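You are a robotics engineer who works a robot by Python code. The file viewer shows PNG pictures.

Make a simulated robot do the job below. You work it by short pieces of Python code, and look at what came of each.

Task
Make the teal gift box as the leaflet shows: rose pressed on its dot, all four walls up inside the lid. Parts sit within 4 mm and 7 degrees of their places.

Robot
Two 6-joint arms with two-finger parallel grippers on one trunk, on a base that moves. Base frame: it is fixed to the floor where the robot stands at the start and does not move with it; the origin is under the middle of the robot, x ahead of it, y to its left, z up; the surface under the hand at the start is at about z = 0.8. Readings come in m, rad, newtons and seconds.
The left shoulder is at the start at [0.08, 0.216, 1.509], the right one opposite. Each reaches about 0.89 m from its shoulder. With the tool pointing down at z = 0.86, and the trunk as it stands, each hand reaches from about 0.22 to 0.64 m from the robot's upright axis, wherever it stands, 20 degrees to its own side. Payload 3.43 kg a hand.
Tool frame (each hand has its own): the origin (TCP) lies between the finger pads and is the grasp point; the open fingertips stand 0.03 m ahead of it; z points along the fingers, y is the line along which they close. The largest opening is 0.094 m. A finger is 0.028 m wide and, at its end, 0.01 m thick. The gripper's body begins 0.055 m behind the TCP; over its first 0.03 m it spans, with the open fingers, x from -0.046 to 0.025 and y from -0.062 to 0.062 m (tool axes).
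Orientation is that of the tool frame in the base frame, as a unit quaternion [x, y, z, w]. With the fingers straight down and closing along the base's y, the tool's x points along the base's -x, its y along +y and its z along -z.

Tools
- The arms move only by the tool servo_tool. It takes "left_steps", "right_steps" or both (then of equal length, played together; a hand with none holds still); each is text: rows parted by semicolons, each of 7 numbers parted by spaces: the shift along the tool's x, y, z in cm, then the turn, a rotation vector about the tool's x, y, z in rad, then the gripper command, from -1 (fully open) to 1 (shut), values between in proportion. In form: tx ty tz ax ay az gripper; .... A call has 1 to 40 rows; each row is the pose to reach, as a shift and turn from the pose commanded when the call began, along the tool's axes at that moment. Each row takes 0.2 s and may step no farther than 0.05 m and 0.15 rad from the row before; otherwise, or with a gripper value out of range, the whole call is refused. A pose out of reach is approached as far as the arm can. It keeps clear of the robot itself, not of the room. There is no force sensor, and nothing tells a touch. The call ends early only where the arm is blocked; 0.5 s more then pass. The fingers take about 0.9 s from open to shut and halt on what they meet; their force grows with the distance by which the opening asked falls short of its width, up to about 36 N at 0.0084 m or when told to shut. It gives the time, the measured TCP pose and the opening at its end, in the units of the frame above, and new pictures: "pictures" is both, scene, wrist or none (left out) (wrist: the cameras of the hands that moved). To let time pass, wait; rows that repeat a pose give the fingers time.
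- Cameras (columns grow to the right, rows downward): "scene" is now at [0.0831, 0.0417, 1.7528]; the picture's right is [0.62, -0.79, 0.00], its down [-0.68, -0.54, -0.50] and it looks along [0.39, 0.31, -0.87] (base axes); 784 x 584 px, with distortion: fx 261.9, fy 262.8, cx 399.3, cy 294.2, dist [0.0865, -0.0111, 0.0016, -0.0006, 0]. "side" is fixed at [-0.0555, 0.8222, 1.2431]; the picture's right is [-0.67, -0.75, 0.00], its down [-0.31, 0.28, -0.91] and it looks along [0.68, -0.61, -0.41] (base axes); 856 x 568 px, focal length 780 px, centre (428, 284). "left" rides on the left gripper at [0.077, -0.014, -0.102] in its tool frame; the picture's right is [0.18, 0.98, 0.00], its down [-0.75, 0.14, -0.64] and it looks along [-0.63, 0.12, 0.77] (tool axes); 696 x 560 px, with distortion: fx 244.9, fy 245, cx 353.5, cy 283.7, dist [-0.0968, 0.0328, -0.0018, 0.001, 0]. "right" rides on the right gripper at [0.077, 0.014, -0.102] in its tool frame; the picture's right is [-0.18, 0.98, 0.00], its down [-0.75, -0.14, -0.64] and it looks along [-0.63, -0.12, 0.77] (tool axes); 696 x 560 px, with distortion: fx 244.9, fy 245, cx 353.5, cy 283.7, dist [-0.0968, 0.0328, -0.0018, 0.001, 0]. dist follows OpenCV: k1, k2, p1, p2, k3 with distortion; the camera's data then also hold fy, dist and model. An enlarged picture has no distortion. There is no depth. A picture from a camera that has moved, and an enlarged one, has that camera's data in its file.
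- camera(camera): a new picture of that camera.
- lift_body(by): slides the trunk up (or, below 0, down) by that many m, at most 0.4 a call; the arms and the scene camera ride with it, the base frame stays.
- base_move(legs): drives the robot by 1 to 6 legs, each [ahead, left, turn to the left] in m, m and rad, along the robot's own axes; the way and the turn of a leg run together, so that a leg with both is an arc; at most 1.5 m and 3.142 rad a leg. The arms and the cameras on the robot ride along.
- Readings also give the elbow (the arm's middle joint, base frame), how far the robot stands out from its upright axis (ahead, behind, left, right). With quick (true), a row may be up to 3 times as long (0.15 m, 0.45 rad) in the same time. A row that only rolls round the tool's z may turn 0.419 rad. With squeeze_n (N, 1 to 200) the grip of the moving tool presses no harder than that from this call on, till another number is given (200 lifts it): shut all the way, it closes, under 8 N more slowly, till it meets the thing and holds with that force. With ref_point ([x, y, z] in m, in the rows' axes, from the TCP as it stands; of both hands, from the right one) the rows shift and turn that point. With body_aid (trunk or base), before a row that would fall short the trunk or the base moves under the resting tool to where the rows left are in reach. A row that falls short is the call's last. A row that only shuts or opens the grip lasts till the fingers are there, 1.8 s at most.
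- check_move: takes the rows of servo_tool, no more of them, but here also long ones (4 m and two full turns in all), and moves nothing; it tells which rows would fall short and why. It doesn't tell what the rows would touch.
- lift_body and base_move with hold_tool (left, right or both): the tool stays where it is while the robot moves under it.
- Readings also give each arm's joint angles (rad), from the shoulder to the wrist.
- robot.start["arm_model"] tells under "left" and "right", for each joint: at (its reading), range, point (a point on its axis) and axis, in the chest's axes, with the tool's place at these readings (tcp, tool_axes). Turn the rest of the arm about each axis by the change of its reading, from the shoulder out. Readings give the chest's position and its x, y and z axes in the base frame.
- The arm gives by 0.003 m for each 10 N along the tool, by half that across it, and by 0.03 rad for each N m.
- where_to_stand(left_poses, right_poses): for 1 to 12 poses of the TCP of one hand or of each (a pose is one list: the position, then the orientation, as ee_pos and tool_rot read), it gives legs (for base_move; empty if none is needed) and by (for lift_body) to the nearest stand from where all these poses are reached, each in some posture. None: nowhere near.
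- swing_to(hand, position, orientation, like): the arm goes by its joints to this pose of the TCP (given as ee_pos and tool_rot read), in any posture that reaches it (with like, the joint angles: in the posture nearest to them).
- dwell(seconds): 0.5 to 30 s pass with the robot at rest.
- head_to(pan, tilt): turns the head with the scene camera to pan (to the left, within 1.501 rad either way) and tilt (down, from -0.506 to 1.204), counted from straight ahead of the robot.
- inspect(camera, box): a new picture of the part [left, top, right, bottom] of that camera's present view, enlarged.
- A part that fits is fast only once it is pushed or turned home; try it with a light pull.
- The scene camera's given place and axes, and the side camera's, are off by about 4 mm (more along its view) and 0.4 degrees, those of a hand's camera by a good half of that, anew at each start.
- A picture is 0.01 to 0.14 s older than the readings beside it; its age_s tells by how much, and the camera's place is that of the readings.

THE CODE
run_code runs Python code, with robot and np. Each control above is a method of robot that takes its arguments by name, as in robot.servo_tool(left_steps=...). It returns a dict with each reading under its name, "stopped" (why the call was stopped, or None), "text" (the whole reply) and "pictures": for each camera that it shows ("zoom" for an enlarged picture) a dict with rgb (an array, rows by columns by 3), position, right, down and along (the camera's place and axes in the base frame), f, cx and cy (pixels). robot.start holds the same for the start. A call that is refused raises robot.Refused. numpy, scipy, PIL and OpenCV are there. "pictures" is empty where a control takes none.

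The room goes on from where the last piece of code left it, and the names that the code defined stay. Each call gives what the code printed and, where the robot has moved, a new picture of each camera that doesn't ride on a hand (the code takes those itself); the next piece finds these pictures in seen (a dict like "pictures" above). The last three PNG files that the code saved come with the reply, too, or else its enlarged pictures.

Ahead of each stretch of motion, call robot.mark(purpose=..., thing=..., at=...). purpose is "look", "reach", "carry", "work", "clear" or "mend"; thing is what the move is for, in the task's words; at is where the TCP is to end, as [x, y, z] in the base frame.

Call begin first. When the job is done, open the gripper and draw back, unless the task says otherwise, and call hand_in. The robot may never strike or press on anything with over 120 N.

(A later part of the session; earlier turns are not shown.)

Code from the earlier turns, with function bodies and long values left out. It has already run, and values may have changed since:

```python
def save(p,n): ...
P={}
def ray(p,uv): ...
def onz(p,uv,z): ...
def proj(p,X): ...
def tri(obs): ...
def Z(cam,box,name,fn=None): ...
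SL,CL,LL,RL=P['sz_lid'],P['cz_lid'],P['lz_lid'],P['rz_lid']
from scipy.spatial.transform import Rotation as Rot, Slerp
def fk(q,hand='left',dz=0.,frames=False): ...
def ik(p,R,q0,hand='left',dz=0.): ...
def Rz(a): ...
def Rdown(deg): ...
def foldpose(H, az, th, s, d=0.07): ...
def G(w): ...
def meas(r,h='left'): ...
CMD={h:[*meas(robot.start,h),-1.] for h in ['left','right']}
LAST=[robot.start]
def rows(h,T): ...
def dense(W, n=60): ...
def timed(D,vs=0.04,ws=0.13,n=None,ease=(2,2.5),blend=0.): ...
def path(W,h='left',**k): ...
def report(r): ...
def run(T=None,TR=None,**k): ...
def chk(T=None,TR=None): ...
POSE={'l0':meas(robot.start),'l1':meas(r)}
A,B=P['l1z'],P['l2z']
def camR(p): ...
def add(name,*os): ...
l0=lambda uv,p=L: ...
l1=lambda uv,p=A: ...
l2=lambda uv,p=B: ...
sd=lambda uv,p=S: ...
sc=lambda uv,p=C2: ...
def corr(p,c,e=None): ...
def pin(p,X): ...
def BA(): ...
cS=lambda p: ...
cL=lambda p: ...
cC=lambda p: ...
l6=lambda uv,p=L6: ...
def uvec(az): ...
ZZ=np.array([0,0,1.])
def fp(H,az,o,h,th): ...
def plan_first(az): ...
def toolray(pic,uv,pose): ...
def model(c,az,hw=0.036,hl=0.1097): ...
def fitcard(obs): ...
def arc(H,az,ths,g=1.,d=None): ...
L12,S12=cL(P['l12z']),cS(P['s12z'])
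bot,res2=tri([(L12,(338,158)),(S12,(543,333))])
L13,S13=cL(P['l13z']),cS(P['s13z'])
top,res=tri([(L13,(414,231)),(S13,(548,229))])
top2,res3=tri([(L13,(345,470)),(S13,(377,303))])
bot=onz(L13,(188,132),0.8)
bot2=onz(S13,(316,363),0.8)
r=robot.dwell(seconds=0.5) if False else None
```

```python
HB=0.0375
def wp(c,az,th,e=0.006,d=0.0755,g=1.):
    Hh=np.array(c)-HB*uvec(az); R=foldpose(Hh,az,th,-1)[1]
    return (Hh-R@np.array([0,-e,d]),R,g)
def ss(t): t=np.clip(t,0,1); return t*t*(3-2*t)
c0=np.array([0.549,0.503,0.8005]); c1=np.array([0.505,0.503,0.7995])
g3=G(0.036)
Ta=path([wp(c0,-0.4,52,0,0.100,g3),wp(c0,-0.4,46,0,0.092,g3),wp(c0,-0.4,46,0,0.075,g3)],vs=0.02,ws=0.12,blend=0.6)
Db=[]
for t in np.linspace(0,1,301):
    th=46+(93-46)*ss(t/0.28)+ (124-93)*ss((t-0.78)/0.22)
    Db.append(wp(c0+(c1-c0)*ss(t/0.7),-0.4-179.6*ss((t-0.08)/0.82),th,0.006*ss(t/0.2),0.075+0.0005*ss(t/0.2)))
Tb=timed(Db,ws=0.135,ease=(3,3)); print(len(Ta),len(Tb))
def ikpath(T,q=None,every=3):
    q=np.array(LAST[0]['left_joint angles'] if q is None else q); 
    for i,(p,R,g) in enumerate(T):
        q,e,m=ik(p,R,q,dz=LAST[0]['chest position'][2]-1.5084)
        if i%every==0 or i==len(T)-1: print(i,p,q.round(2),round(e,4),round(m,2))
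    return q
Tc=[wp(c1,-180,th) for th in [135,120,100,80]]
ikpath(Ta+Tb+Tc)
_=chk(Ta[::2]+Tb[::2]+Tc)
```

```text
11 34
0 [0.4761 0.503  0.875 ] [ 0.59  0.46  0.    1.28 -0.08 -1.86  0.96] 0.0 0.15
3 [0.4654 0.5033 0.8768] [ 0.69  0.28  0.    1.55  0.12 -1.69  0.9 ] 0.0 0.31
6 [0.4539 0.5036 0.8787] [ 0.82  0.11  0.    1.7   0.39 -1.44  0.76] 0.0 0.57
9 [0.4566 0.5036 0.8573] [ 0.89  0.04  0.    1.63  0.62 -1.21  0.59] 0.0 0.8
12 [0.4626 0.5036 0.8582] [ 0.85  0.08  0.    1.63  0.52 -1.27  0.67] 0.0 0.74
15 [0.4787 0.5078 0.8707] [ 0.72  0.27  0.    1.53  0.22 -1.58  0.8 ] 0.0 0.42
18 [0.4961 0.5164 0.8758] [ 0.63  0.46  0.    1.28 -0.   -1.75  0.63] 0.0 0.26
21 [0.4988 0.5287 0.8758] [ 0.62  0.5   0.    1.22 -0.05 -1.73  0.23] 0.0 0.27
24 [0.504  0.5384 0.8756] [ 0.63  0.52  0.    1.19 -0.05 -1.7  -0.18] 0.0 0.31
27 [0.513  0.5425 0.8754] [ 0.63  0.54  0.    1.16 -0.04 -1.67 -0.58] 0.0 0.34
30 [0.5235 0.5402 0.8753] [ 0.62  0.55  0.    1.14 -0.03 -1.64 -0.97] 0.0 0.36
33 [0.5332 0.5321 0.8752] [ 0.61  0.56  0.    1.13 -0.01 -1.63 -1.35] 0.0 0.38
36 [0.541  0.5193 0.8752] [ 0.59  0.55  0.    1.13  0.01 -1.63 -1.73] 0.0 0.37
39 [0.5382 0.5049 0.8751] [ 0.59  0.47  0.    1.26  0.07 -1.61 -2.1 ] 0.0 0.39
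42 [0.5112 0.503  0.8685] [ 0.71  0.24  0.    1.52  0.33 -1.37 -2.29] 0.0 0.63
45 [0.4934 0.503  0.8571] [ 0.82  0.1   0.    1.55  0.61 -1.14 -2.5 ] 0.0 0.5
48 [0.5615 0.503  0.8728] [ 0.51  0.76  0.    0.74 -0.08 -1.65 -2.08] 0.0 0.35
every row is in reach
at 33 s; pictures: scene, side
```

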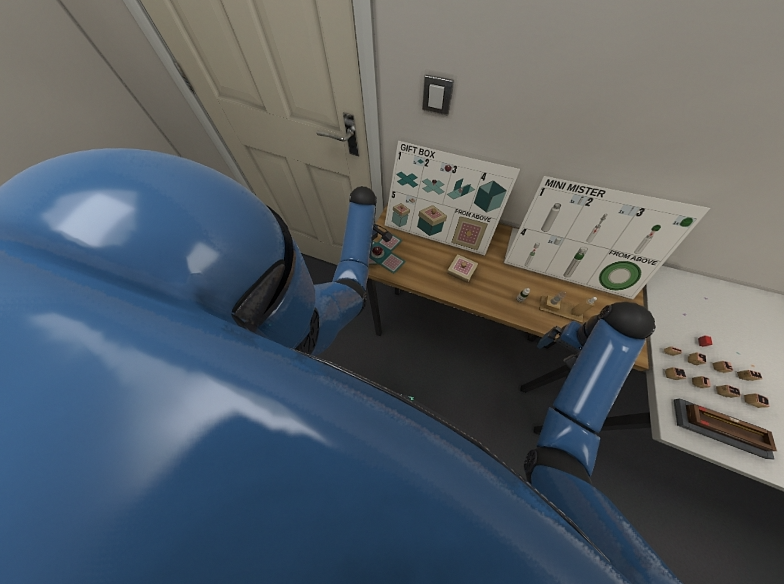

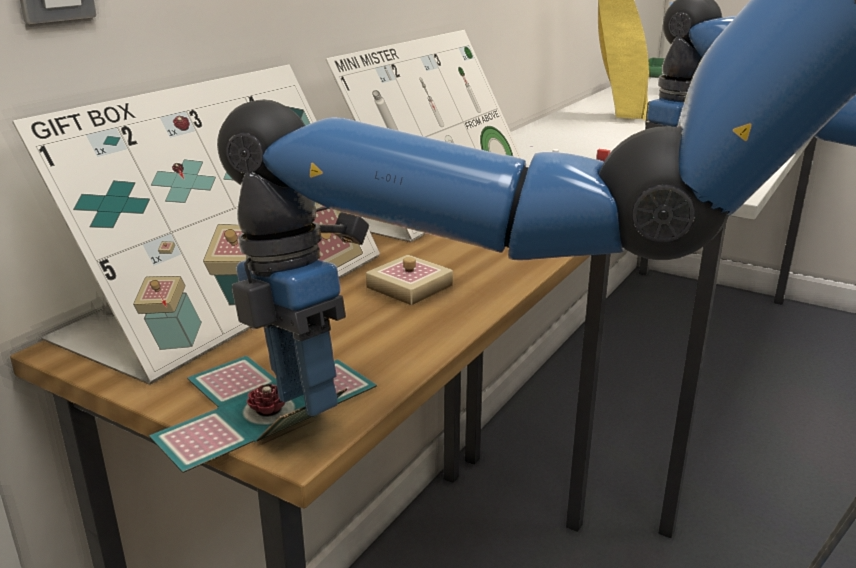

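```python
def clear(T,Hh,az,ang,w):
    u=uvec(az); dirw=-u*np.cos(np.radians(ang))+ZZ*np.sin(np.radians(ang))
    pts=np.array([Hh+dirw*s for s in np.linspace(0,0.072,37)]); out=[]
    for p,R,g in T:
        q=(pts-p)@R; dy=np.maximum(np.maximum(w/2-0.002-np.abs(q[:,1]),np.abs(q[:,1])-w/2-0.016),0); dz=np.maximum(q[:,2]-0.03,0)
        out.append(np.hypot(dy,dz).min())
    return (np.array(out)*1000).round(1)
print(clear(Ta,np.array([0.5115,0.503,0.8]),0,45.7,0.036))
robot.mark(purpose='reach',thing='first wall',at=[float(x) for x in Ta[-1][0]])
r=run(Ta,pictures='none')
if not r['stopped']:
    Z('left',[220,100,500,330],'l14z','c.png')
    r=run([(Ta[-1][0],Ta[-1][1],1.)],pictures='none'); POSE['l15']=meas(r)
Z('left',[220,100,500,330],'l15z','a.png')
Z('side',[150,300,450,520],'s15z','b.png')
```

```text
[ 4.7  5.4  6.4  7.2  7.9  8.3  8.3  9.1 13.7 15.3 15.3]
t 35.4 stopped None | L [0.4587 0.5023 0.856 ] err mm [-0.7 -1.3  1.5] rot deg [ 0.48 -0.21  0.07] w 0.0363 q [0.883, 0.044, 0.0, 1.623, 0.62, -1.19, 0.585] chest z 1.3691
t 37.3 stopped None | L [0.4585 0.5026 0.8561] err mm [-0.9 -1.   1.6] rot deg [ 0.35 -0.28  0.19] w 0.0008 q [0.885, 0.044, 0.0, 1.623, 0.623, -1.19, 0.585] chest z 1.3691
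at 37 s; pictures: scene, side, c.png, a.png, b.png
```

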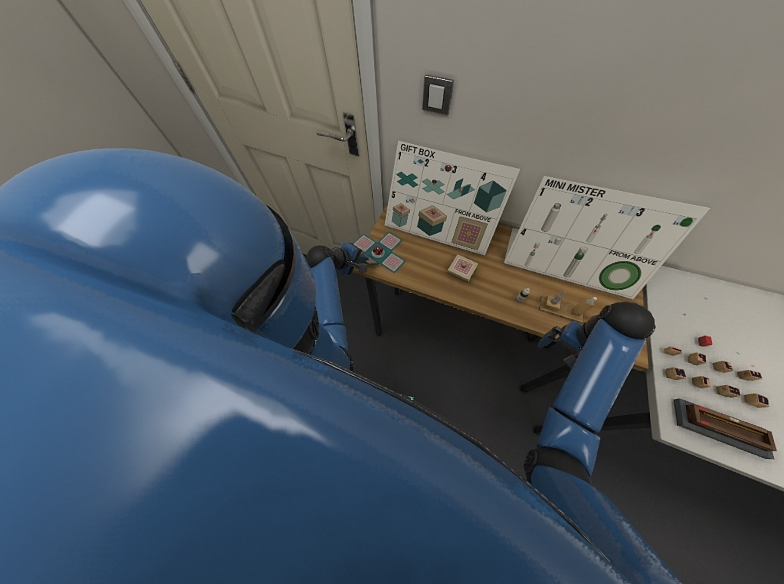

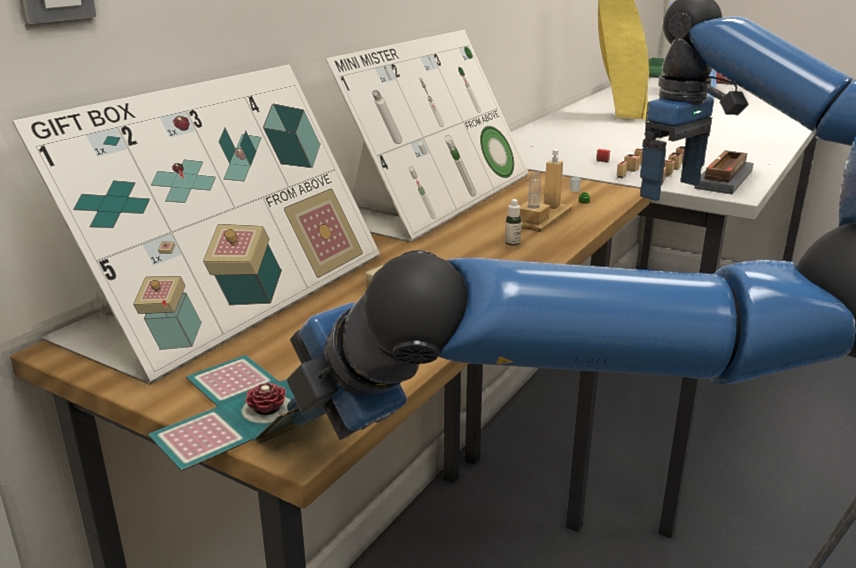

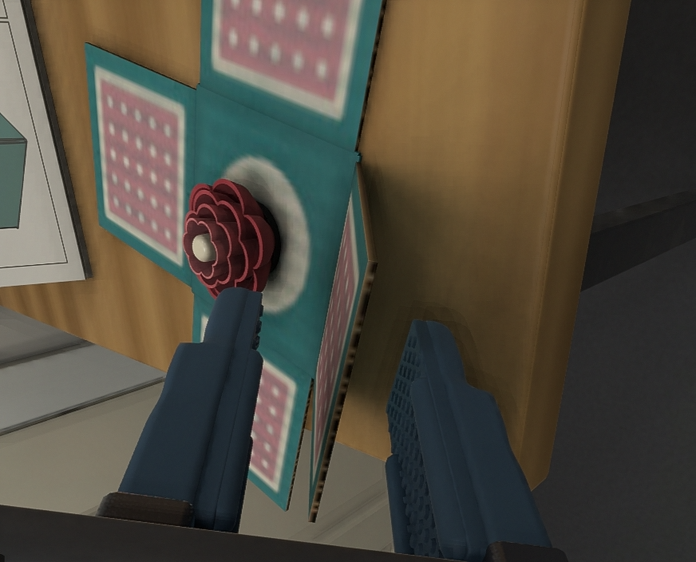

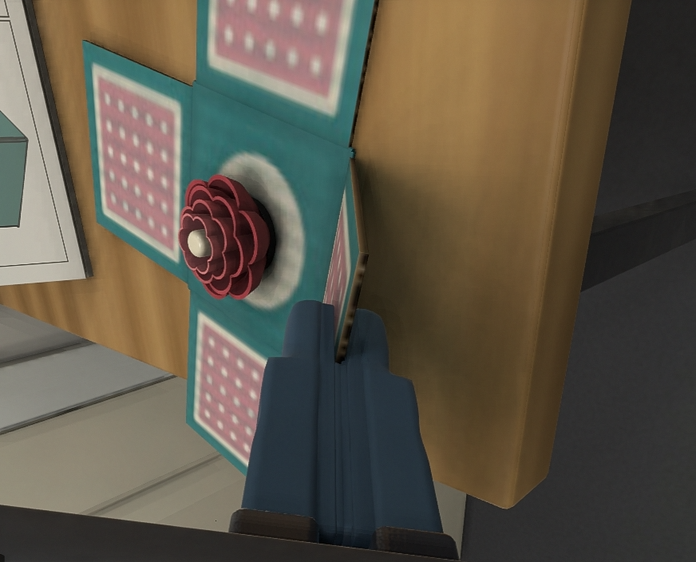

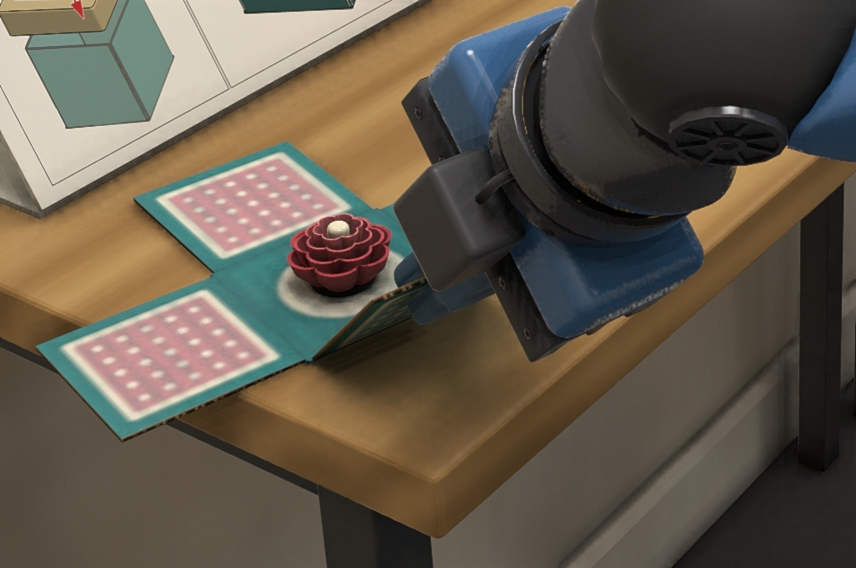

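```python
def intool(pic,uv,pose,x):
    o,d=toolray(pic,uv,pose); return o+d*(x-o[0])/d[0]
p,R=POSE['l15']
print(tri([(cL(P['l15z']),(364,255)),(cS(P['s15z']),(548,229))]) if False else '')
fitcard([(cS(P['s15z']),{'+n':(123,439),'+f':(37,347),'f+':(134,199),'f-':(287,142)}),(cL(P['l15z']),{'f-':(83,40),'f+':(96,225)})])
for uv in [(364,255),(352,160)]:
    X=intool(P['l15z'],uv,POSE['l15'],0.036); print(X,p+R@X)
X=onz(cL(P['l15z']),(352,160),0.8); print(X,R.T@(X-p))
for uv in [(366,259),(338,158)]:
    print(intool(P['l12z'],uv,POSE['l12'],0.0355))
```

```text
card [0.5545 0.5018 0.087 ] res 7.5
[ 0.036  -0.0018  0.0052] [0.4633 0.4666 0.8534]
[ 0.036  -0.0022  0.0767] [0.5135 0.4667 0.8025]
[0.5156 0.4674 0.8   ] [ 0.0353 -0.002   0.08  ]
[ 0.0355 -0.0016  0.0041]
[ 0.0355 -0.0063  0.076 ]
at 37 s; pictures: none, as the robot has not moved
```

```python
DD=0.0775; EO=0.001
def held_c(az,d=DD,e=EO):
    p,R,_=CMD['left']; return p+R@np.array([0,-e,d])+HB*uvec(az)
c0=held_c(-0.4); print(c0); c1=np.array([0.505,0.503,0.799])
Db=[]
for t in np.linspace(0,1,301):
    th=46+(90-46)*ss(t/0.28)+ (122-90)*ss((t-0.78)/0.22)
    Db.append(wp(c0+(c1-c0)*ss(t/0.7),-0.4-179.6*ss((t-0.08)/0.82),th,EO,DD))
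Tb=timed(Db,ws=0.135,ease=(3,3)); print(len(Tb))
robot.mark(purpose='work',thing='first wall',at=[float(x) for x in Tb[-1][0]])
r=run(Tb,pictures='none'); POSE['l16']=meas(r)
Z('left',[220,100,500,330],'l16z','a.png')
Z('side',[150,300,450,520],'s16z','b.png')
Z('scene',[335,225,415,290],'c16z','c.png')
```

```text
[0.5515 0.503  0.7994]
34
t 44.4 stopped None | L [0.5019 0.503  0.8665] err mm [-0.4  0.   1.2] rot deg [ 0.3  -0.1  -0.17] w 0.0007 q [0.742, 0.192, 0.0, 1.557, 0.375, -1.332, -2.327] chest z 1.3691
at 44 s; pictures: scene, side, a.png, b.png, c.png
```

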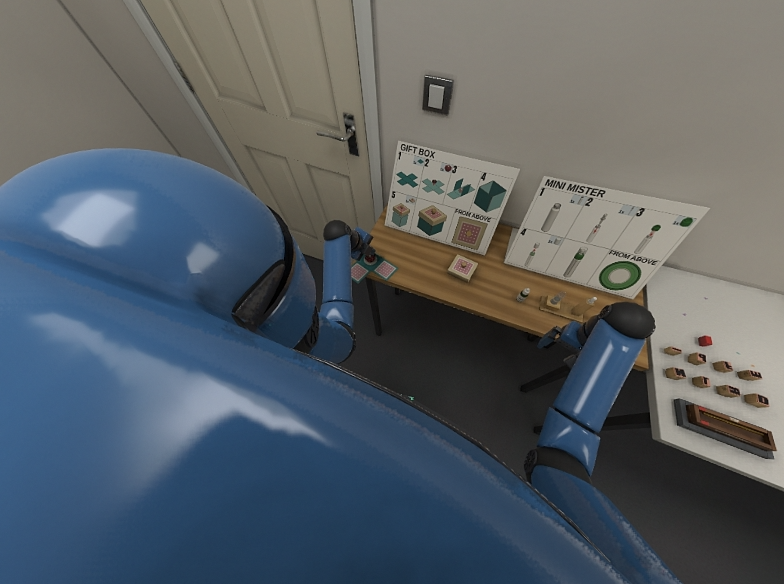

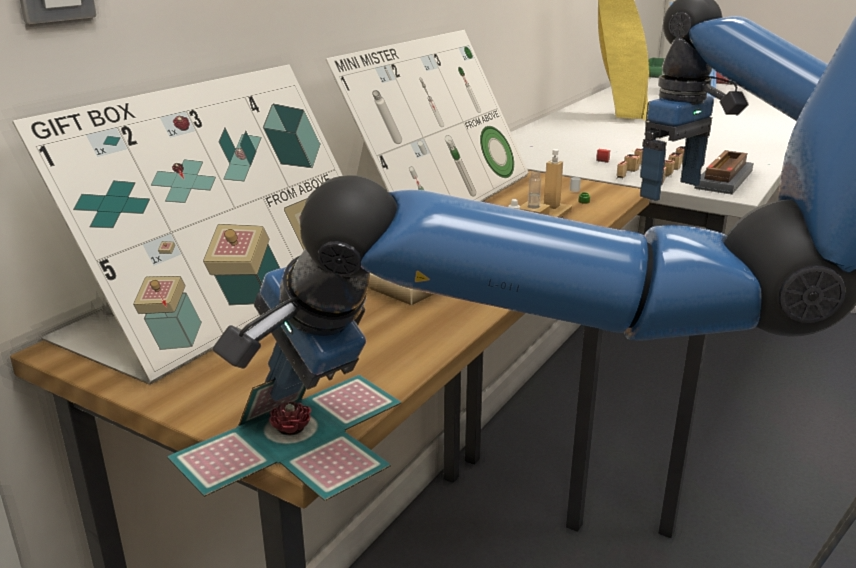

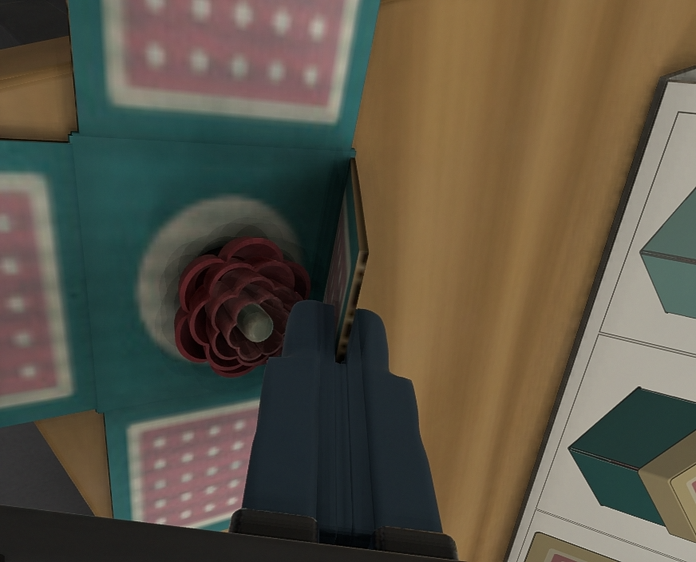

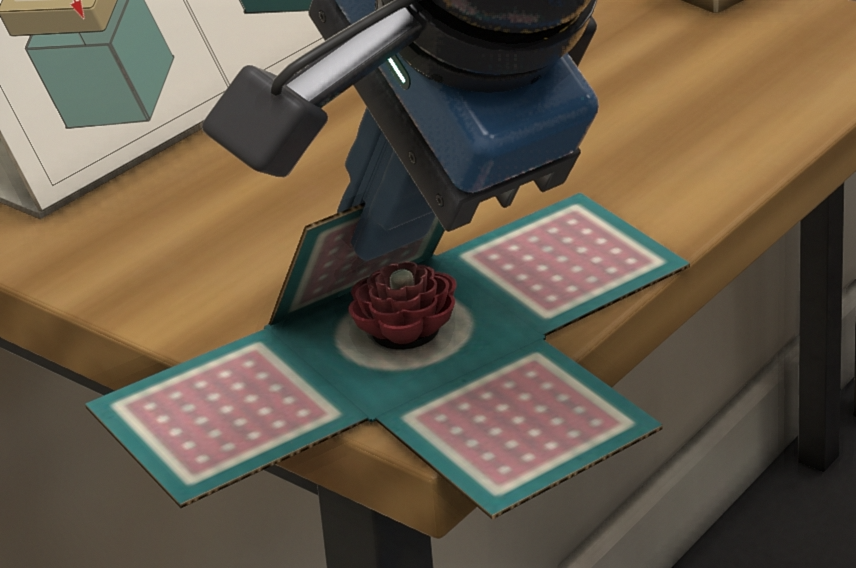

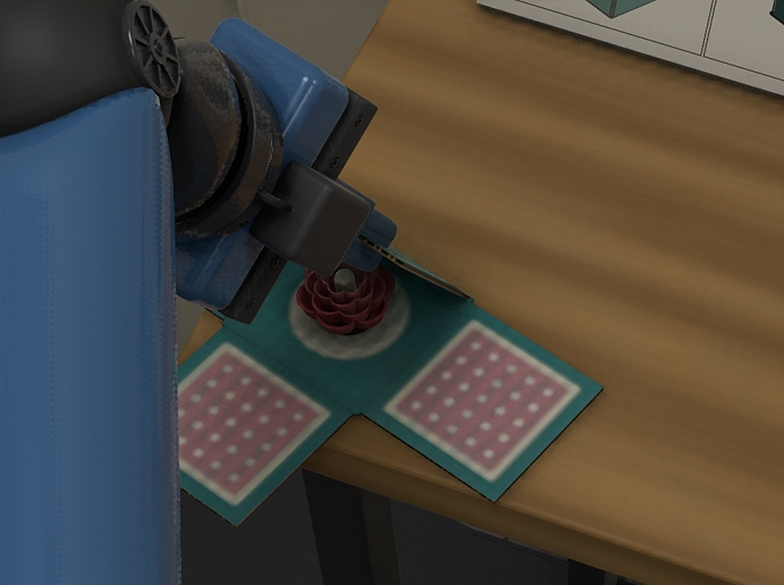

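```python
def on_axis(pic,uv,xy):
    o,d=ray(pic,uv); t=((np.array(xy)-o[:2])@d[:2])/(d[:2]@d[:2]); return o+d*t
print(on_axis(cL(P['l10z']),(254,168),(0.502,0.5035)),on_axis(cL(P['l10z']),(321,181),(0.502,0.5035)))
for uv in [(291,112),(275,231)]: print(on_axis(cL(P['l10z']),uv,(0.502,0.5035)))
print(tri([(cL(P['l16z']),(257,323)),(cS(P['s16z']),(402,279))]))
fitcard([(cS(P['s16z']),{'+n':(181,504),'+f':(86,405),'n+':(495,514),'n-':(662,427),'-f':(582,194),'-n':(689,264)})])
Z('side',[255,380,335,440],'t','a.png')
```

```text
[0.5021 0.5033 0.8272] [0.5021 0.5033 0.8027]
[0.5063 0.4837 0.8168]
[0.4949 0.5218 0.8167]
(array([0.5044, 0.5053, 0.8243]), [0.0008, 0.0008])
card [ 0.5071  0.5035 -0.0266] res 3.3
at 44 s; pictures: a.png
```

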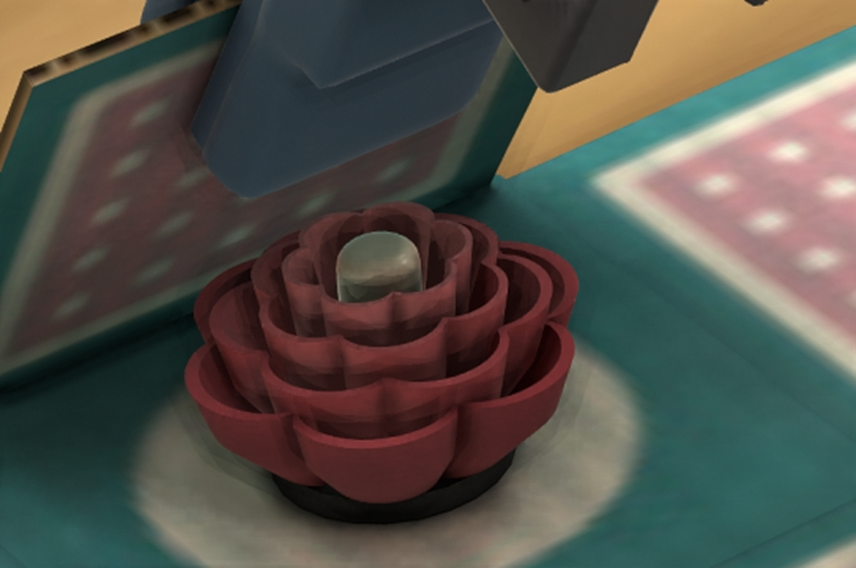

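```python
T=timed([wp(c1,-180,th,EO,DD) for th in np.linspace(122,134,25)],ws=0.1,ease=(1,2))
r=run(T,pictures='none'); POSE['l17']=meas(r)
Z('side',[235,370,345,450],'s17z','c.png')
if not r['stopped']:
    robot.dwell(seconds=1.5)
    T=timed([wp(c1,-180,th,EO,DD) for th in np.linspace(134,83,60)],ws=0.13,ease=(2,2))
    T+=[(T[-1][0],T[-1][1],G(0.036))]
    r=run(T,pictures='none'); POSE['l18']=meas(r)
Z('left',[220,100,500,330],'l18z','a.png')
Z('side',[150,300,450,520],'s18z','b.png')
```

```text
t 45.5 stopped None | L [0.4888 0.5022 0.8578] err mm [-0.6 -0.8  2.4] rot deg [ 0.32 -0.31 -0.13] w 0.0007 q [0.822, 0.096, 0.0, 1.566, 0.593, -1.147, -2.501] chest z 1.3691
t 49.8 stopped None | L [0.5526 0.503  0.8782] err mm [-0.3  0.   2.4] rot deg [ 0.25 -0.27  0.15] w 0.036 q [0.525, 0.672, 0.0, 0.93, -0.063, -1.7, -2.098] chest z 1.3691
at 50 s; pictures: scene, side, c.png, a.png, b.png
```

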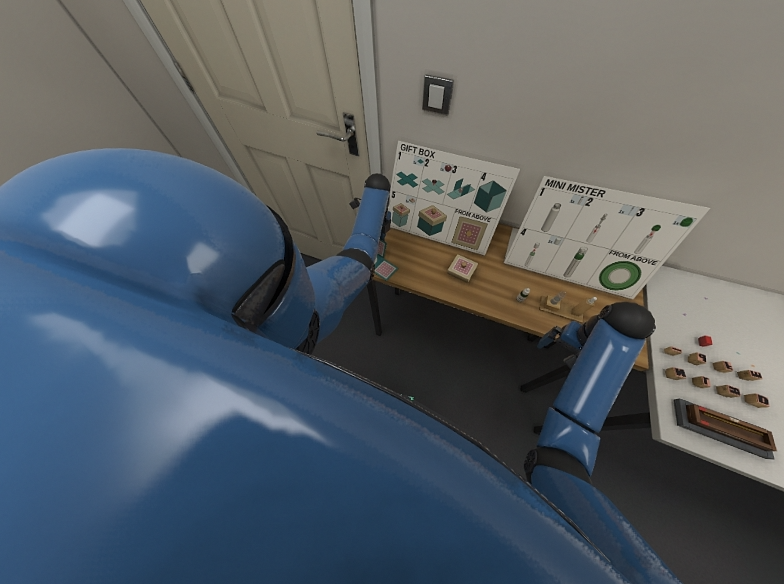

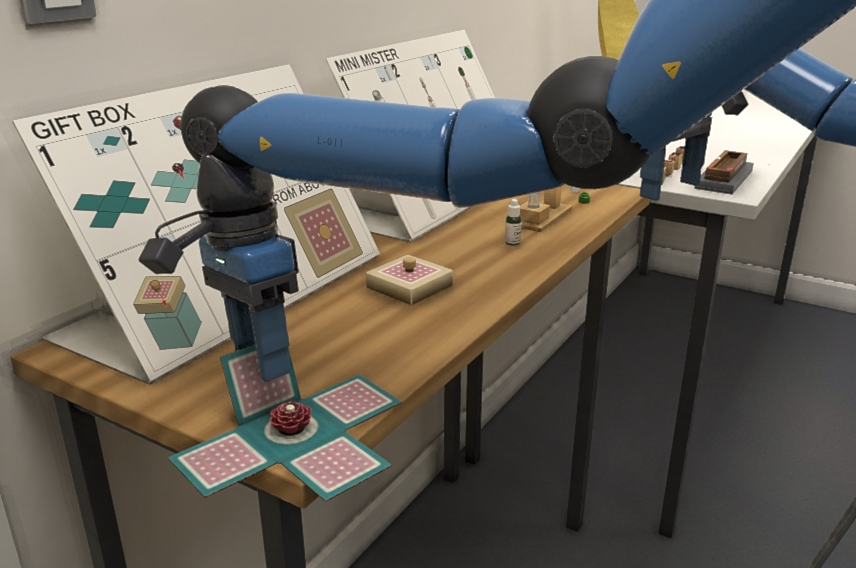

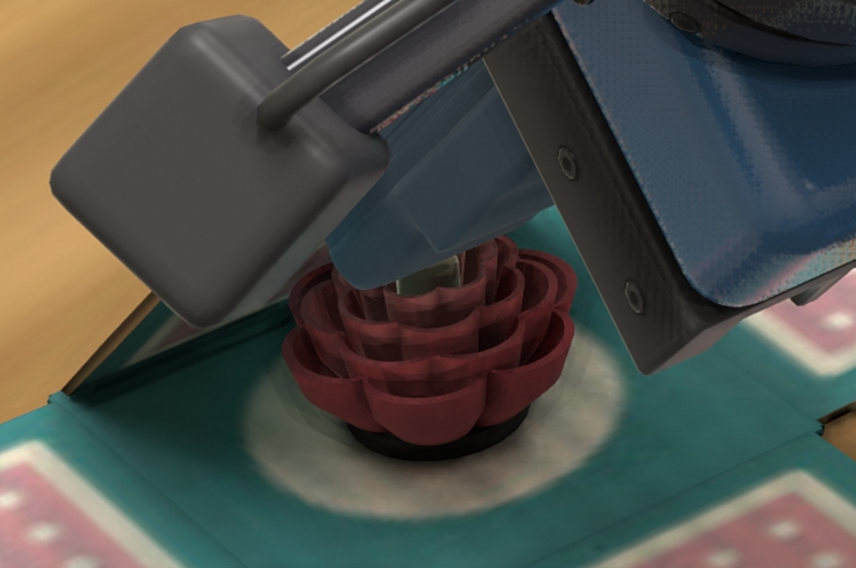

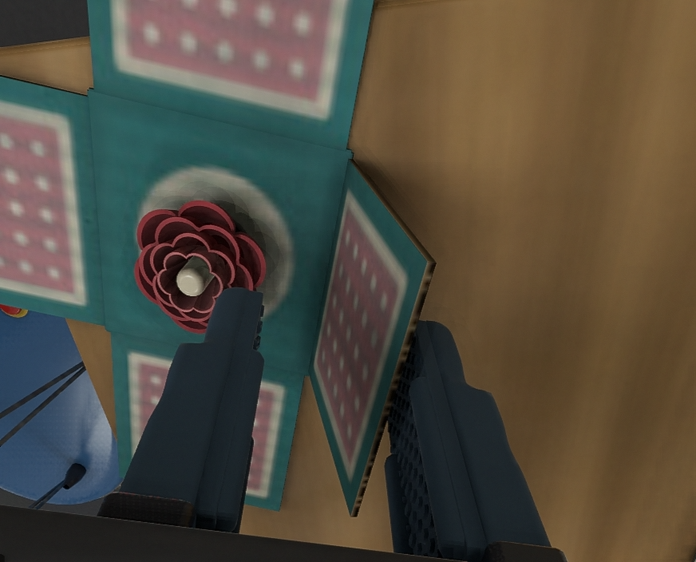

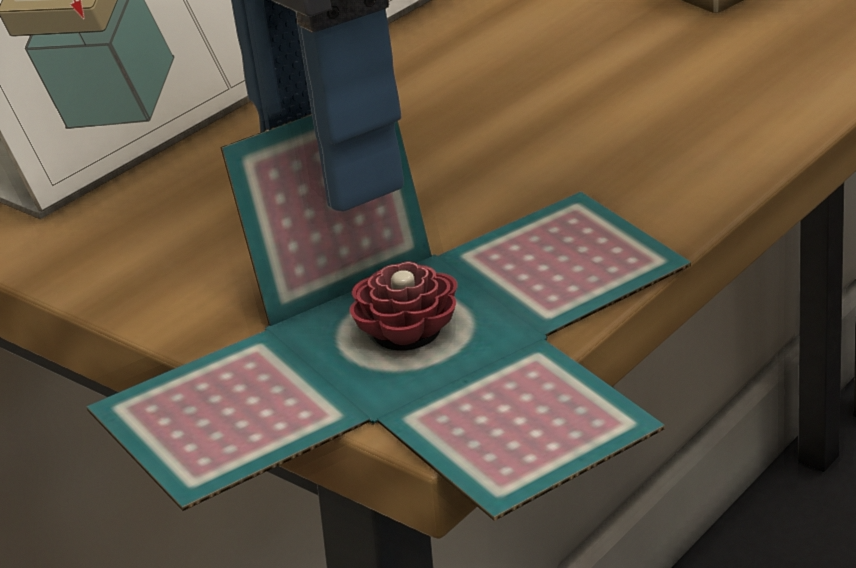

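```python
L18,S18=cL(P['l18z']),cS(P['s18z'])
top,res=tri([(L18,(433,263)),(S18,(222,149))]); bot=onz(L18,(351,160),0.8); bot2=onz(S18,(269,325),0.8)
print(top,res,bot,bot2)
for uv in [(433,263),(351,160)]: print(intool(P['l18z'],uv,POSE['l18'],0.036))
print(intool(P['l18z'],(354,516),POSE['l18'],-0.036))
print(np.degrees(np.arctan2(top[2]-0.8,top[0]-(bot[0]+bot2[0])/2)))
Z('left',[340,200,420,290],'t','a.png')
```

```text
[0.565  0.5402 0.8678] [0.0004, 0.0004] [0.5423 0.5397 0.8   ] [0.5441 0.5404 0.8   ]
[0.036  0.014  0.0108]
[ 0.036  -0.0008  0.0808]
[-0.036   0.0132  0.0087]
72.16373360074998
at 50 s; pictures: a.png
```

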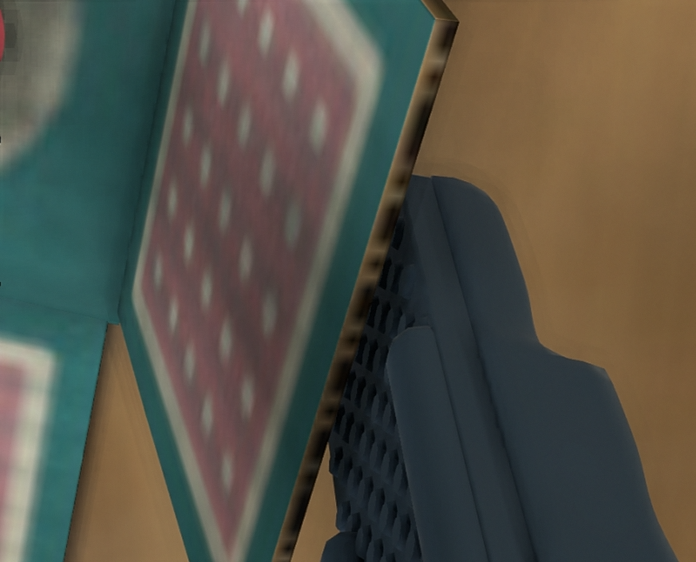

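```python
x=fitcard([(S18,{'+n':(183,507),'+f':(88,407),'n+':(496,516),'n-':(664,426),'-f':(582,193),'-n':(690,264)})])
print(onz(L18,(90,89),0.8),onz(L18,(351,150),0.8),onz(L18,(279,510),0.8))
for uv in [(84,292),(287,291),(89,462),(268,472)]: print('lid',onz(cL(A),uv,0.821))
for uv in [(96,300),(351,398),(584,289)]: print('lid foot',onz(cS(SL),uv,0.7985))
# gripper sample points (tool frame)
def gpts(w,hand='left'):
    pts=[]
    for s in (-1,1):
        for z,t in [(0.03,0.01),(0.02,0.011),(0.01,0.011),(0.005,0.016),(-0.015,0.017),(-0.035,0.018),(-0.05,0.024)]:
            for xx in (-0.014,0,0.014):
                for y in (w/2,w/2+t): pts.append([xx,s*y,z])
    for z in (-0.055,-0.085,-0.11):
        for xx in (-0.025,0,0.025):
            for y in np.linspace(-0.062,0.062,7): pts.append([xx,y,z])
    for z in (-0.065,-0.11):
        for y in (-0.02,0.02): pts.append([-0.046,y,z])
    cy=-0.014 if hand=='left' else 0.014
    for a in (-1,1):
        for b in (-1,1):
            for c in (-1,1): pts.append([0.085+a*0.022,cy+b*0.022,-0.112+c*0.022])
    return np.array(pts)
TC=np.array([0.4275,0.5395]); TU=uvec(16.5); TW=uvec(106.5)
def dtable(X):
    a=(X[:,:2]-TC)@TU[:2]; b=(X[:,:2]-TC)@TW[:2]
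    return np.sqrt(np.maximum(-a,0)**2+np.maximum(b,0)**2+np.maximum(np.maximum(X[:,2]-0.8,0.77-X[:,2]),0)**2)
def boxpts(c,az,angs):
    # angs: angles of the walls whose inward direction is az, az+90, az+180, az+270 (None: leave out)
    out=[]
    for k,a in enumerate(angs):
        if a is None: continue
        u=uvec(az+90*k); w=uvec(az+90*k+90); d=-u*np.cos(np.radians(a))+ZZ*np.sin(np.radians(a))
        out+=[np.array(c)-HB*u+d*s+w*t for s in np.linspace(0,0.072,13) for t in np.linspace(-0.036,0.036,13)]
    return np.array(out)
from scipy.spatial import cKDTree
def gclear(T,B,hand='left'):
    tr=cKDTree(B); o=[];o2=[]
    for p,R,g in T:
        X=p+gpts(max((1-g)*0.047,0.001),hand)@R.T; o.append(tr.query(X)[0].min()); o2.append(dtable(X).min())
    print('box mm',(np.array(o)*1000).round(0)); print('table mm',(np.array(o2)*1000).round(0))
def bez(Pts,t):
    Pts=np.array(Pts,float)
    while len(Pts)>1: Pts=Pts[:-1]*(1-t)+Pts[1:]*t
    return Pts[0]
def reach_flat(c,az,g=G(0.036),d=0.085,rise=0.04):
    dz=LAST[0]['chest position'][2]-1.5084
    p0,R0,_=CMD['left']; q0=ik(p0,R0,LAST[0]['left_joint angles'],dz=dz)[0]
    pe,Re,_=wp(c,az,0,0,d); pp=wp(c,az,0,0,0.114)[0]; q1=ik(pp,Re,[1.342,0.049,0,0.92,1.705,-1.384,-0.618],dz=dz)[0]
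    p1=p0-R0[:,2]*rise
    Dn=[(p0+(p1-p0)*t,R0,g) for t in np.linspace(0,1,15)]
    ctrl=[p1,p1+(p1-p0)/rise*0.015+(pp-p1)*[0.15,0.15,0],pp+[0.02,0,0.13],pp+[-0.012,0,0.035],pp]
    for t in np.linspace(0,1,121)[1:]:
        Dn.append((bez(ctrl,t),fk(q0+(q1-q0)*t,dz=dz)[1],g))
    Dn+=[(pp+(pe-pp)*t,Re,g) for t in np.linspace(0,1,15)[1:]]
    return timed(Dn,vs=0.025,ws=0.135,blend=0.5,ease=(2,3))
c=np.array([0.5058,0.503,0.8007])
T=reach_flat(c,0); print(len(T))
gclear(T,boxpts(c,0,[0,0,72,0]))
ikpath(T); _=chk(T)
```

```text
card [0.5064 0.5036 0.2086] res 2.1
[0.4665 0.5419 0.8   ] [0.5418 0.5422 0.8   ] [0.5403 0.3928 0.8   ]
lid [0.6444 0.1552 0.821 ]
lid [0.6285 0.2365 0.821 ]
lid [0.7278 0.1648 0.821 ]
lid [0.7177 0.2493 0.821 ]
lid foot [0.7189 0.2491 0.7985]
lid foot [0.6381 0.2379 0.7985]
lid foot [0.6461 0.1576 0.7985]
29
box mm [ 5.  5. 16. 17. 19. 26. 34. 43. 54. 66. 74. 69. 63. 57. 50. 42. 34. 27.
 22. 19. 15. 11. 13. 13. 16. 20. 18. 18. 18.]
table mm [49. 67. 83. 85. 86. 87. 86. 85. 82. 79. 75. 70. 64. 58. 53. 51. 51. 50.
 46. 45. 45. 46. 48. 49. 49. 48. 36. 24. 20.]
0 [0.5537 0.503  0.8821] [ 0.52  0.68  0.    0.92 -0.06 -1.71 -2.1 ] 0.0 0.3
3 [0.547 0.503 0.919] [ 0.57  0.67  0.    1.06  0.06 -1.85 -1.98] 0.0 0.15
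6 [0.5108 0.503  0.9216] [ 0.7   0.58  0.    1.19  0.32 -1.93 -1.71] 0.0 0.08
9 [0.4679 0.503  0.9164] [ 0.85  0.46  0.    1.31  0.56 -1.95 -1.44] 0.0 0.06
12 [0.4268 0.503  0.9033] [ 1.    0.35  0.    1.36  0.78 -1.91 -1.2 ] 0.0 0.1
15 [0.3927 0.503  0.8834] [ 1.14  0.24  0.    1.35  0.97 -1.83 -1.01] 0.0 0.18
18 [0.3685 0.503  0.8588] [ 1.25  0.16  0.    1.27  1.15 -1.72 -0.85] 0.0 0.29
21 [0.3553 0.503  0.8326] [ 1.33  0.1   0.    1.15  1.34 -1.59 -0.73] 0.0 0.42
24 [0.3526 0.503  0.8091] [ 1.35  0.06  0.    1.    1.57 -1.44 -0.64] 0.0 0.52
27 [0.3792 0.503  0.8007] [ 1.25  0.07  0.    0.9   1.75 -1.31 -0.62] 0.0 0.61
28 [0.3833 0.503  0.8007] [ 1.24  0.07  0.    0.9   1.76 -1.3  -0.63] 0.0 0.63
left hand would fall short: row 27, 28, 29 (row 27: the arm would meet the robot's body; short by 0.003 m and 1.571 rad; another posture of the arm reaches the last pose; with body_aid the robot looks for a place from which the rows are in reach)
at 50 s; pictures: scene, side
```

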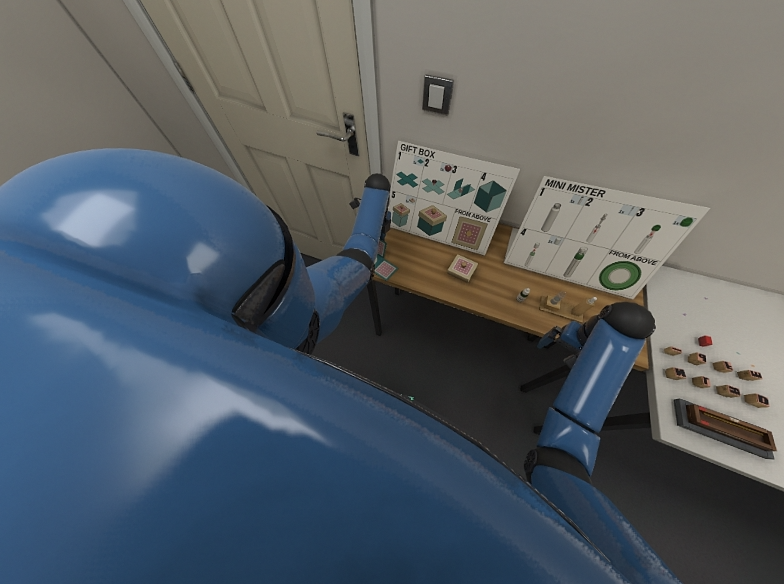

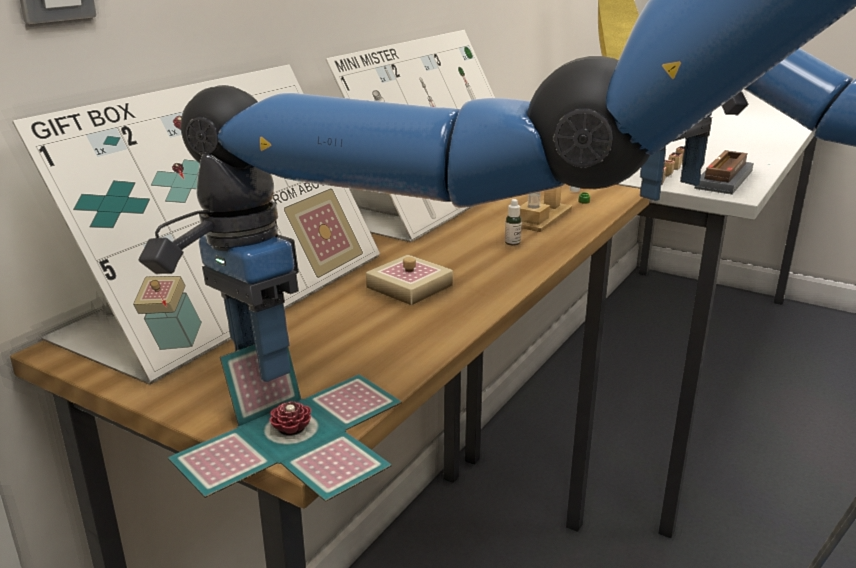

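```python
def rows(h,T):
    p0,R0,_=CMD[h]; out=[]; prev=np.zeros(3)
    for p,R,g in T:
        v=Rot.from_matrix(R0.T@R).as_rotvec(); n=np.linalg.norm(v)
        if n>1e-6:
            v2=v*(n-2*np.pi)/n
            if np.linalg.norm(v2-prev)<np.linalg.norm(v-prev): v=v2
        prev=v
        out.append(' '.join('%.5f'%x for x in [*(R0.T@(p-p0)*100),*v,g]))
    return '; '.join(out)
print(rows('left',T).split('; ')[-5:])
_=chk(T)
```

```text
['-0.00000 -19.07165 9.06538 -0.03529 -2.17283 -2.02984 0.23404', '-0.00000 -18.83107 9.67188 -0.00914 -2.30763 -2.07069 0.23404', '-0.00000 -17.55604 9.72206 0.00000 -2.35291 -2.08168 0.23404', '-0.00000 -16.32798 9.57127 0.00000 -2.35291 -2.08168 0.23404', '-0.00000 -15.92205 9.52143 0.00000 -2.35291 -2.08168 0.23404']
every row is in reach
at 50 s; pictures: scene, side
```

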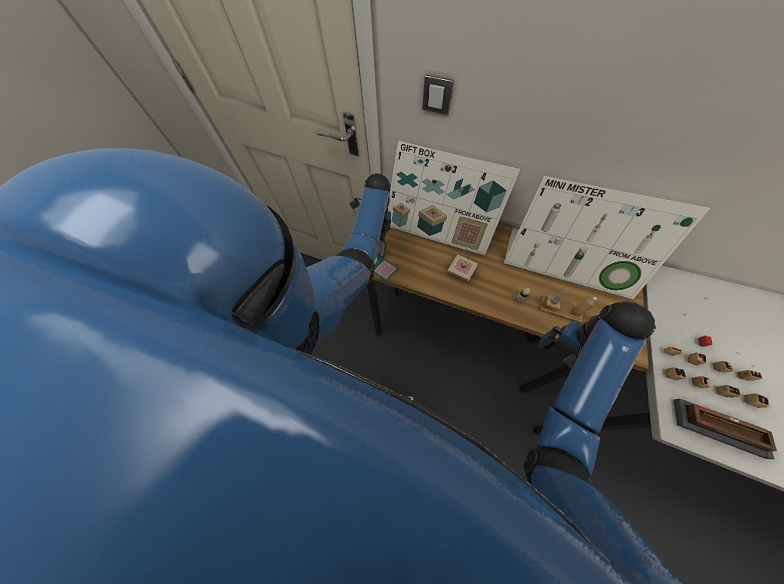

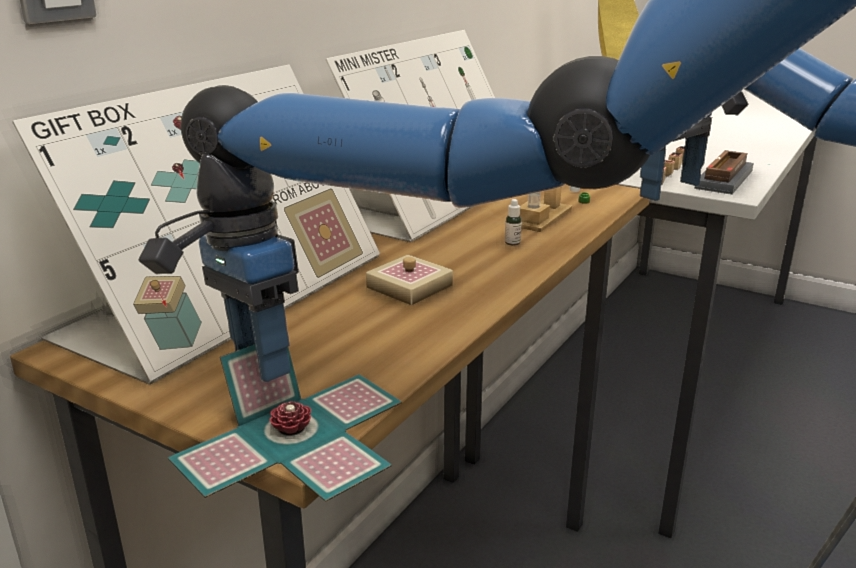

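```python
robot.mark(purpose='reach',thing='second wall',at=[float(x) for x in T[-1][0]])
r=run(T,pictures='none'); POSE['l19']=meas(r)
Z('left',[240,120,480,320],'l19z','a.png')
Z('side',[150,300,450,520],'s19z','b.png')
```

```text
t 55.9 stopped None | L [0.3832 0.5038 0.802 ] err mm [-0.1  0.8  1.3] rot deg [ 0.23 -0.11  0.11] w 0.036 q [1.244, 0.072, 0.0, 0.902, 1.761, -1.304, -0.63] chest z 1.3691
at 56 s; pictures: scene, side, a.png, b.png
```

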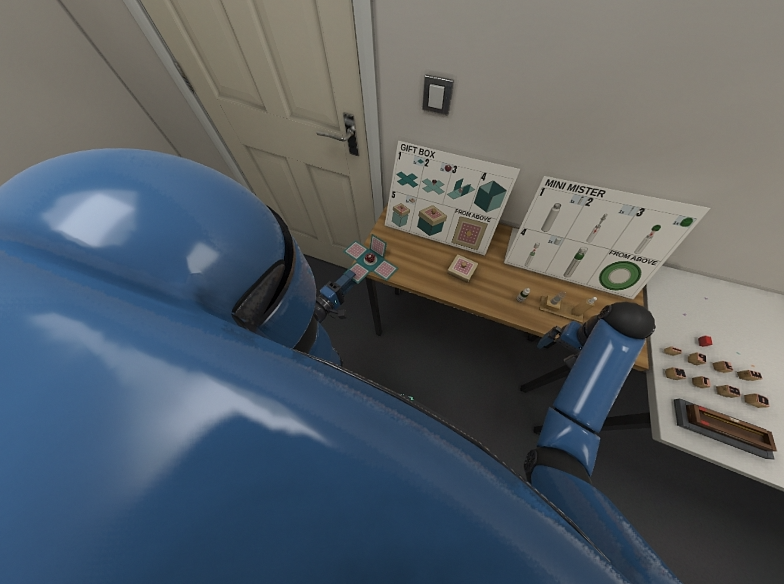

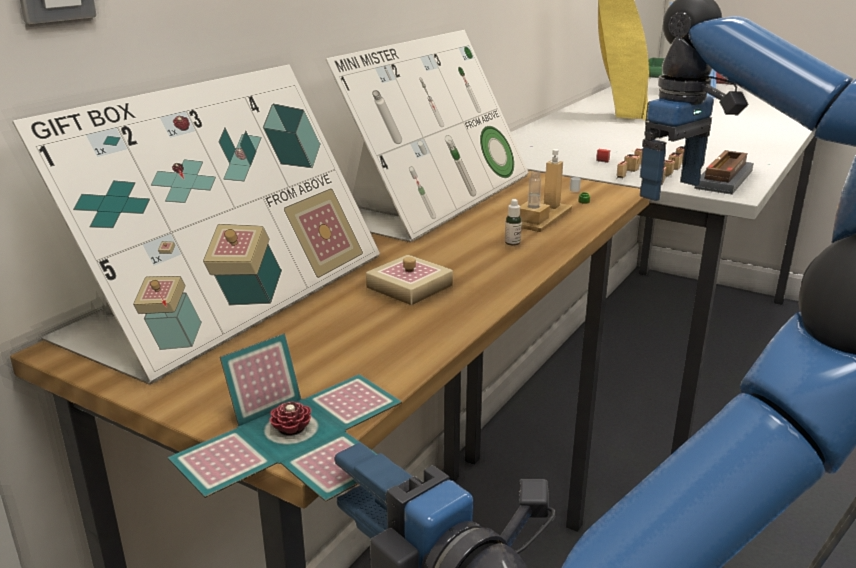

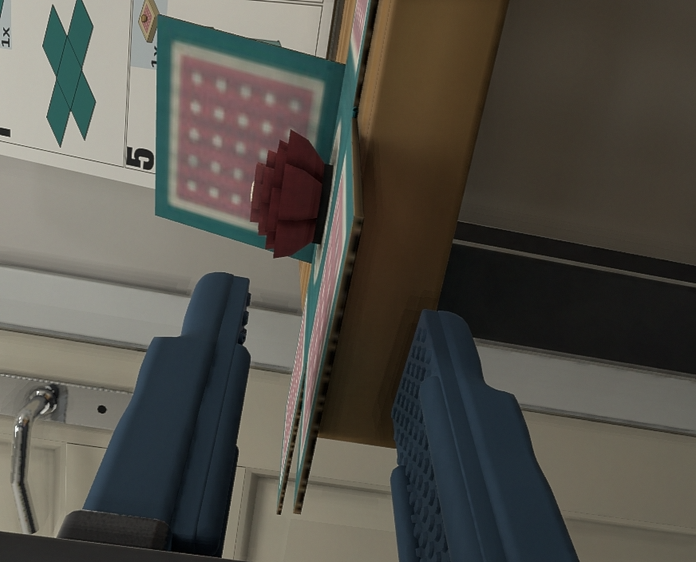

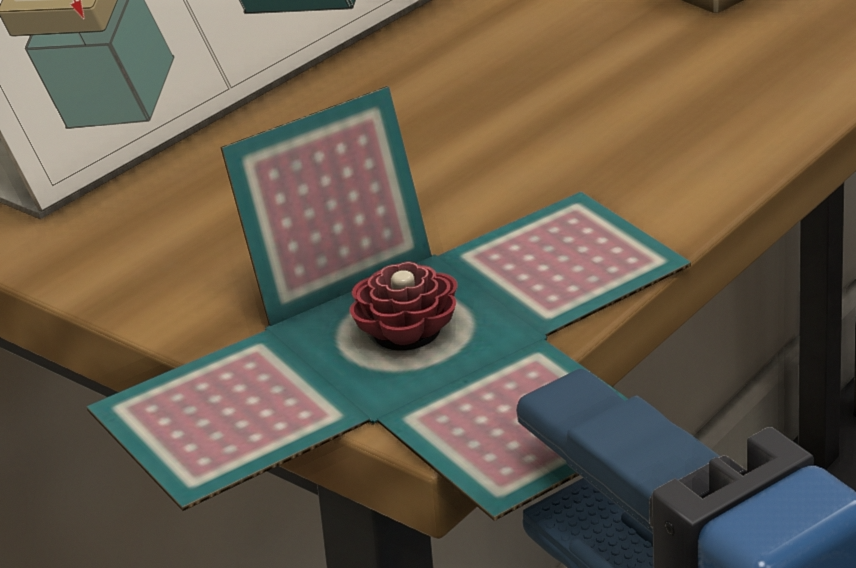

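```python
DD=0.085; EO=0.0
def crease(c0,c1,az0,az1,top=134,n=301):
    Dn=[]
    A_=abs(az1-az0); tot=90+A_*0.75+(top-90)
    for t in np.linspace(0,1,n):
        a=90/tot; b=1-(top-90)/tot
        th=90*np.clip(t/a,0,1)+(top-90)*np.clip((t-b)/(1-b),0,1)
        s=ss((t-a*0.55)/(b+(1-b)*0.55-a*0.55))
        cc=c0+(c1-c0)*np.array([s,s,np.clip(t/a,0,1)])
        Dn.append(wp(cc,az0+(az1-az0)*s,th,EO,DD))
    return timed(Dn,ws=0.135,ease=(3,3))
c0=np.array([0.5058,0.503,0.8007]); c1=np.array([0.505,0.503,0.7992])
Tb=crease(c0,c1,0,-90)
Tc=timed([wp(c1,-90,th,EO,DD) for th in np.linspace(134,73,60)],ws=0.135,ease=(2,2))
print(len(Tb),len(Tc)); gclear(Tb[-4:],boxpts(c1,-90,[None,0,72,0])); ikpath(Tb+Tc,every=5)
_=chk((Tb+Tc)[1::2])
```

```text
30 10
box mm [28. 15.  7.  5.]
table mm [40. 35. 32. 31.]
0 [0.3833 0.503  0.8026] [ 1.24  0.05  0.    0.95  1.73 -1.28 -0.59] 0.0 0.63
5 [0.3978 0.503  0.8476] [ 1.1  -0.08  0.    1.63  0.93 -1.17  0.26] 0.0 0.77
10 [0.4401 0.51   0.8796] [ 0.8   0.19  0.    1.66  0.27 -1.63  0.71] 0.0 0.37
15 [0.4743 0.5238 0.8842] [ 0.66  0.42  0.    1.37 -0.   -1.8   0.32] 0.0 0.21
20 [0.4931 0.5385 0.8842] [ 0.66  0.5   0.    1.25 -0.   -1.75 -0.34] 0.0 0.26
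25 [0.505  0.5042 0.8761] [ 0.44  0.33  0.    1.43 -0.4  -1.56 -0.48] 0.0 0.45
30 [0.505  0.4835 0.8623] [ 0.3   0.25  0.    1.4  -0.7  -1.43 -0.28] 0.0 0.58
35 [0.505  0.5318 0.8838] [ 0.61  0.48  0.    1.28 -0.08 -1.7  -0.62] 0.0 0.31
39 [0.505  0.5654 0.8805] [ 0.77  0.76  0.    0.76  0.21 -1.72 -0.76] 0.0 0.29
every row is in reach
at 56 s; pictures: scene, side
```

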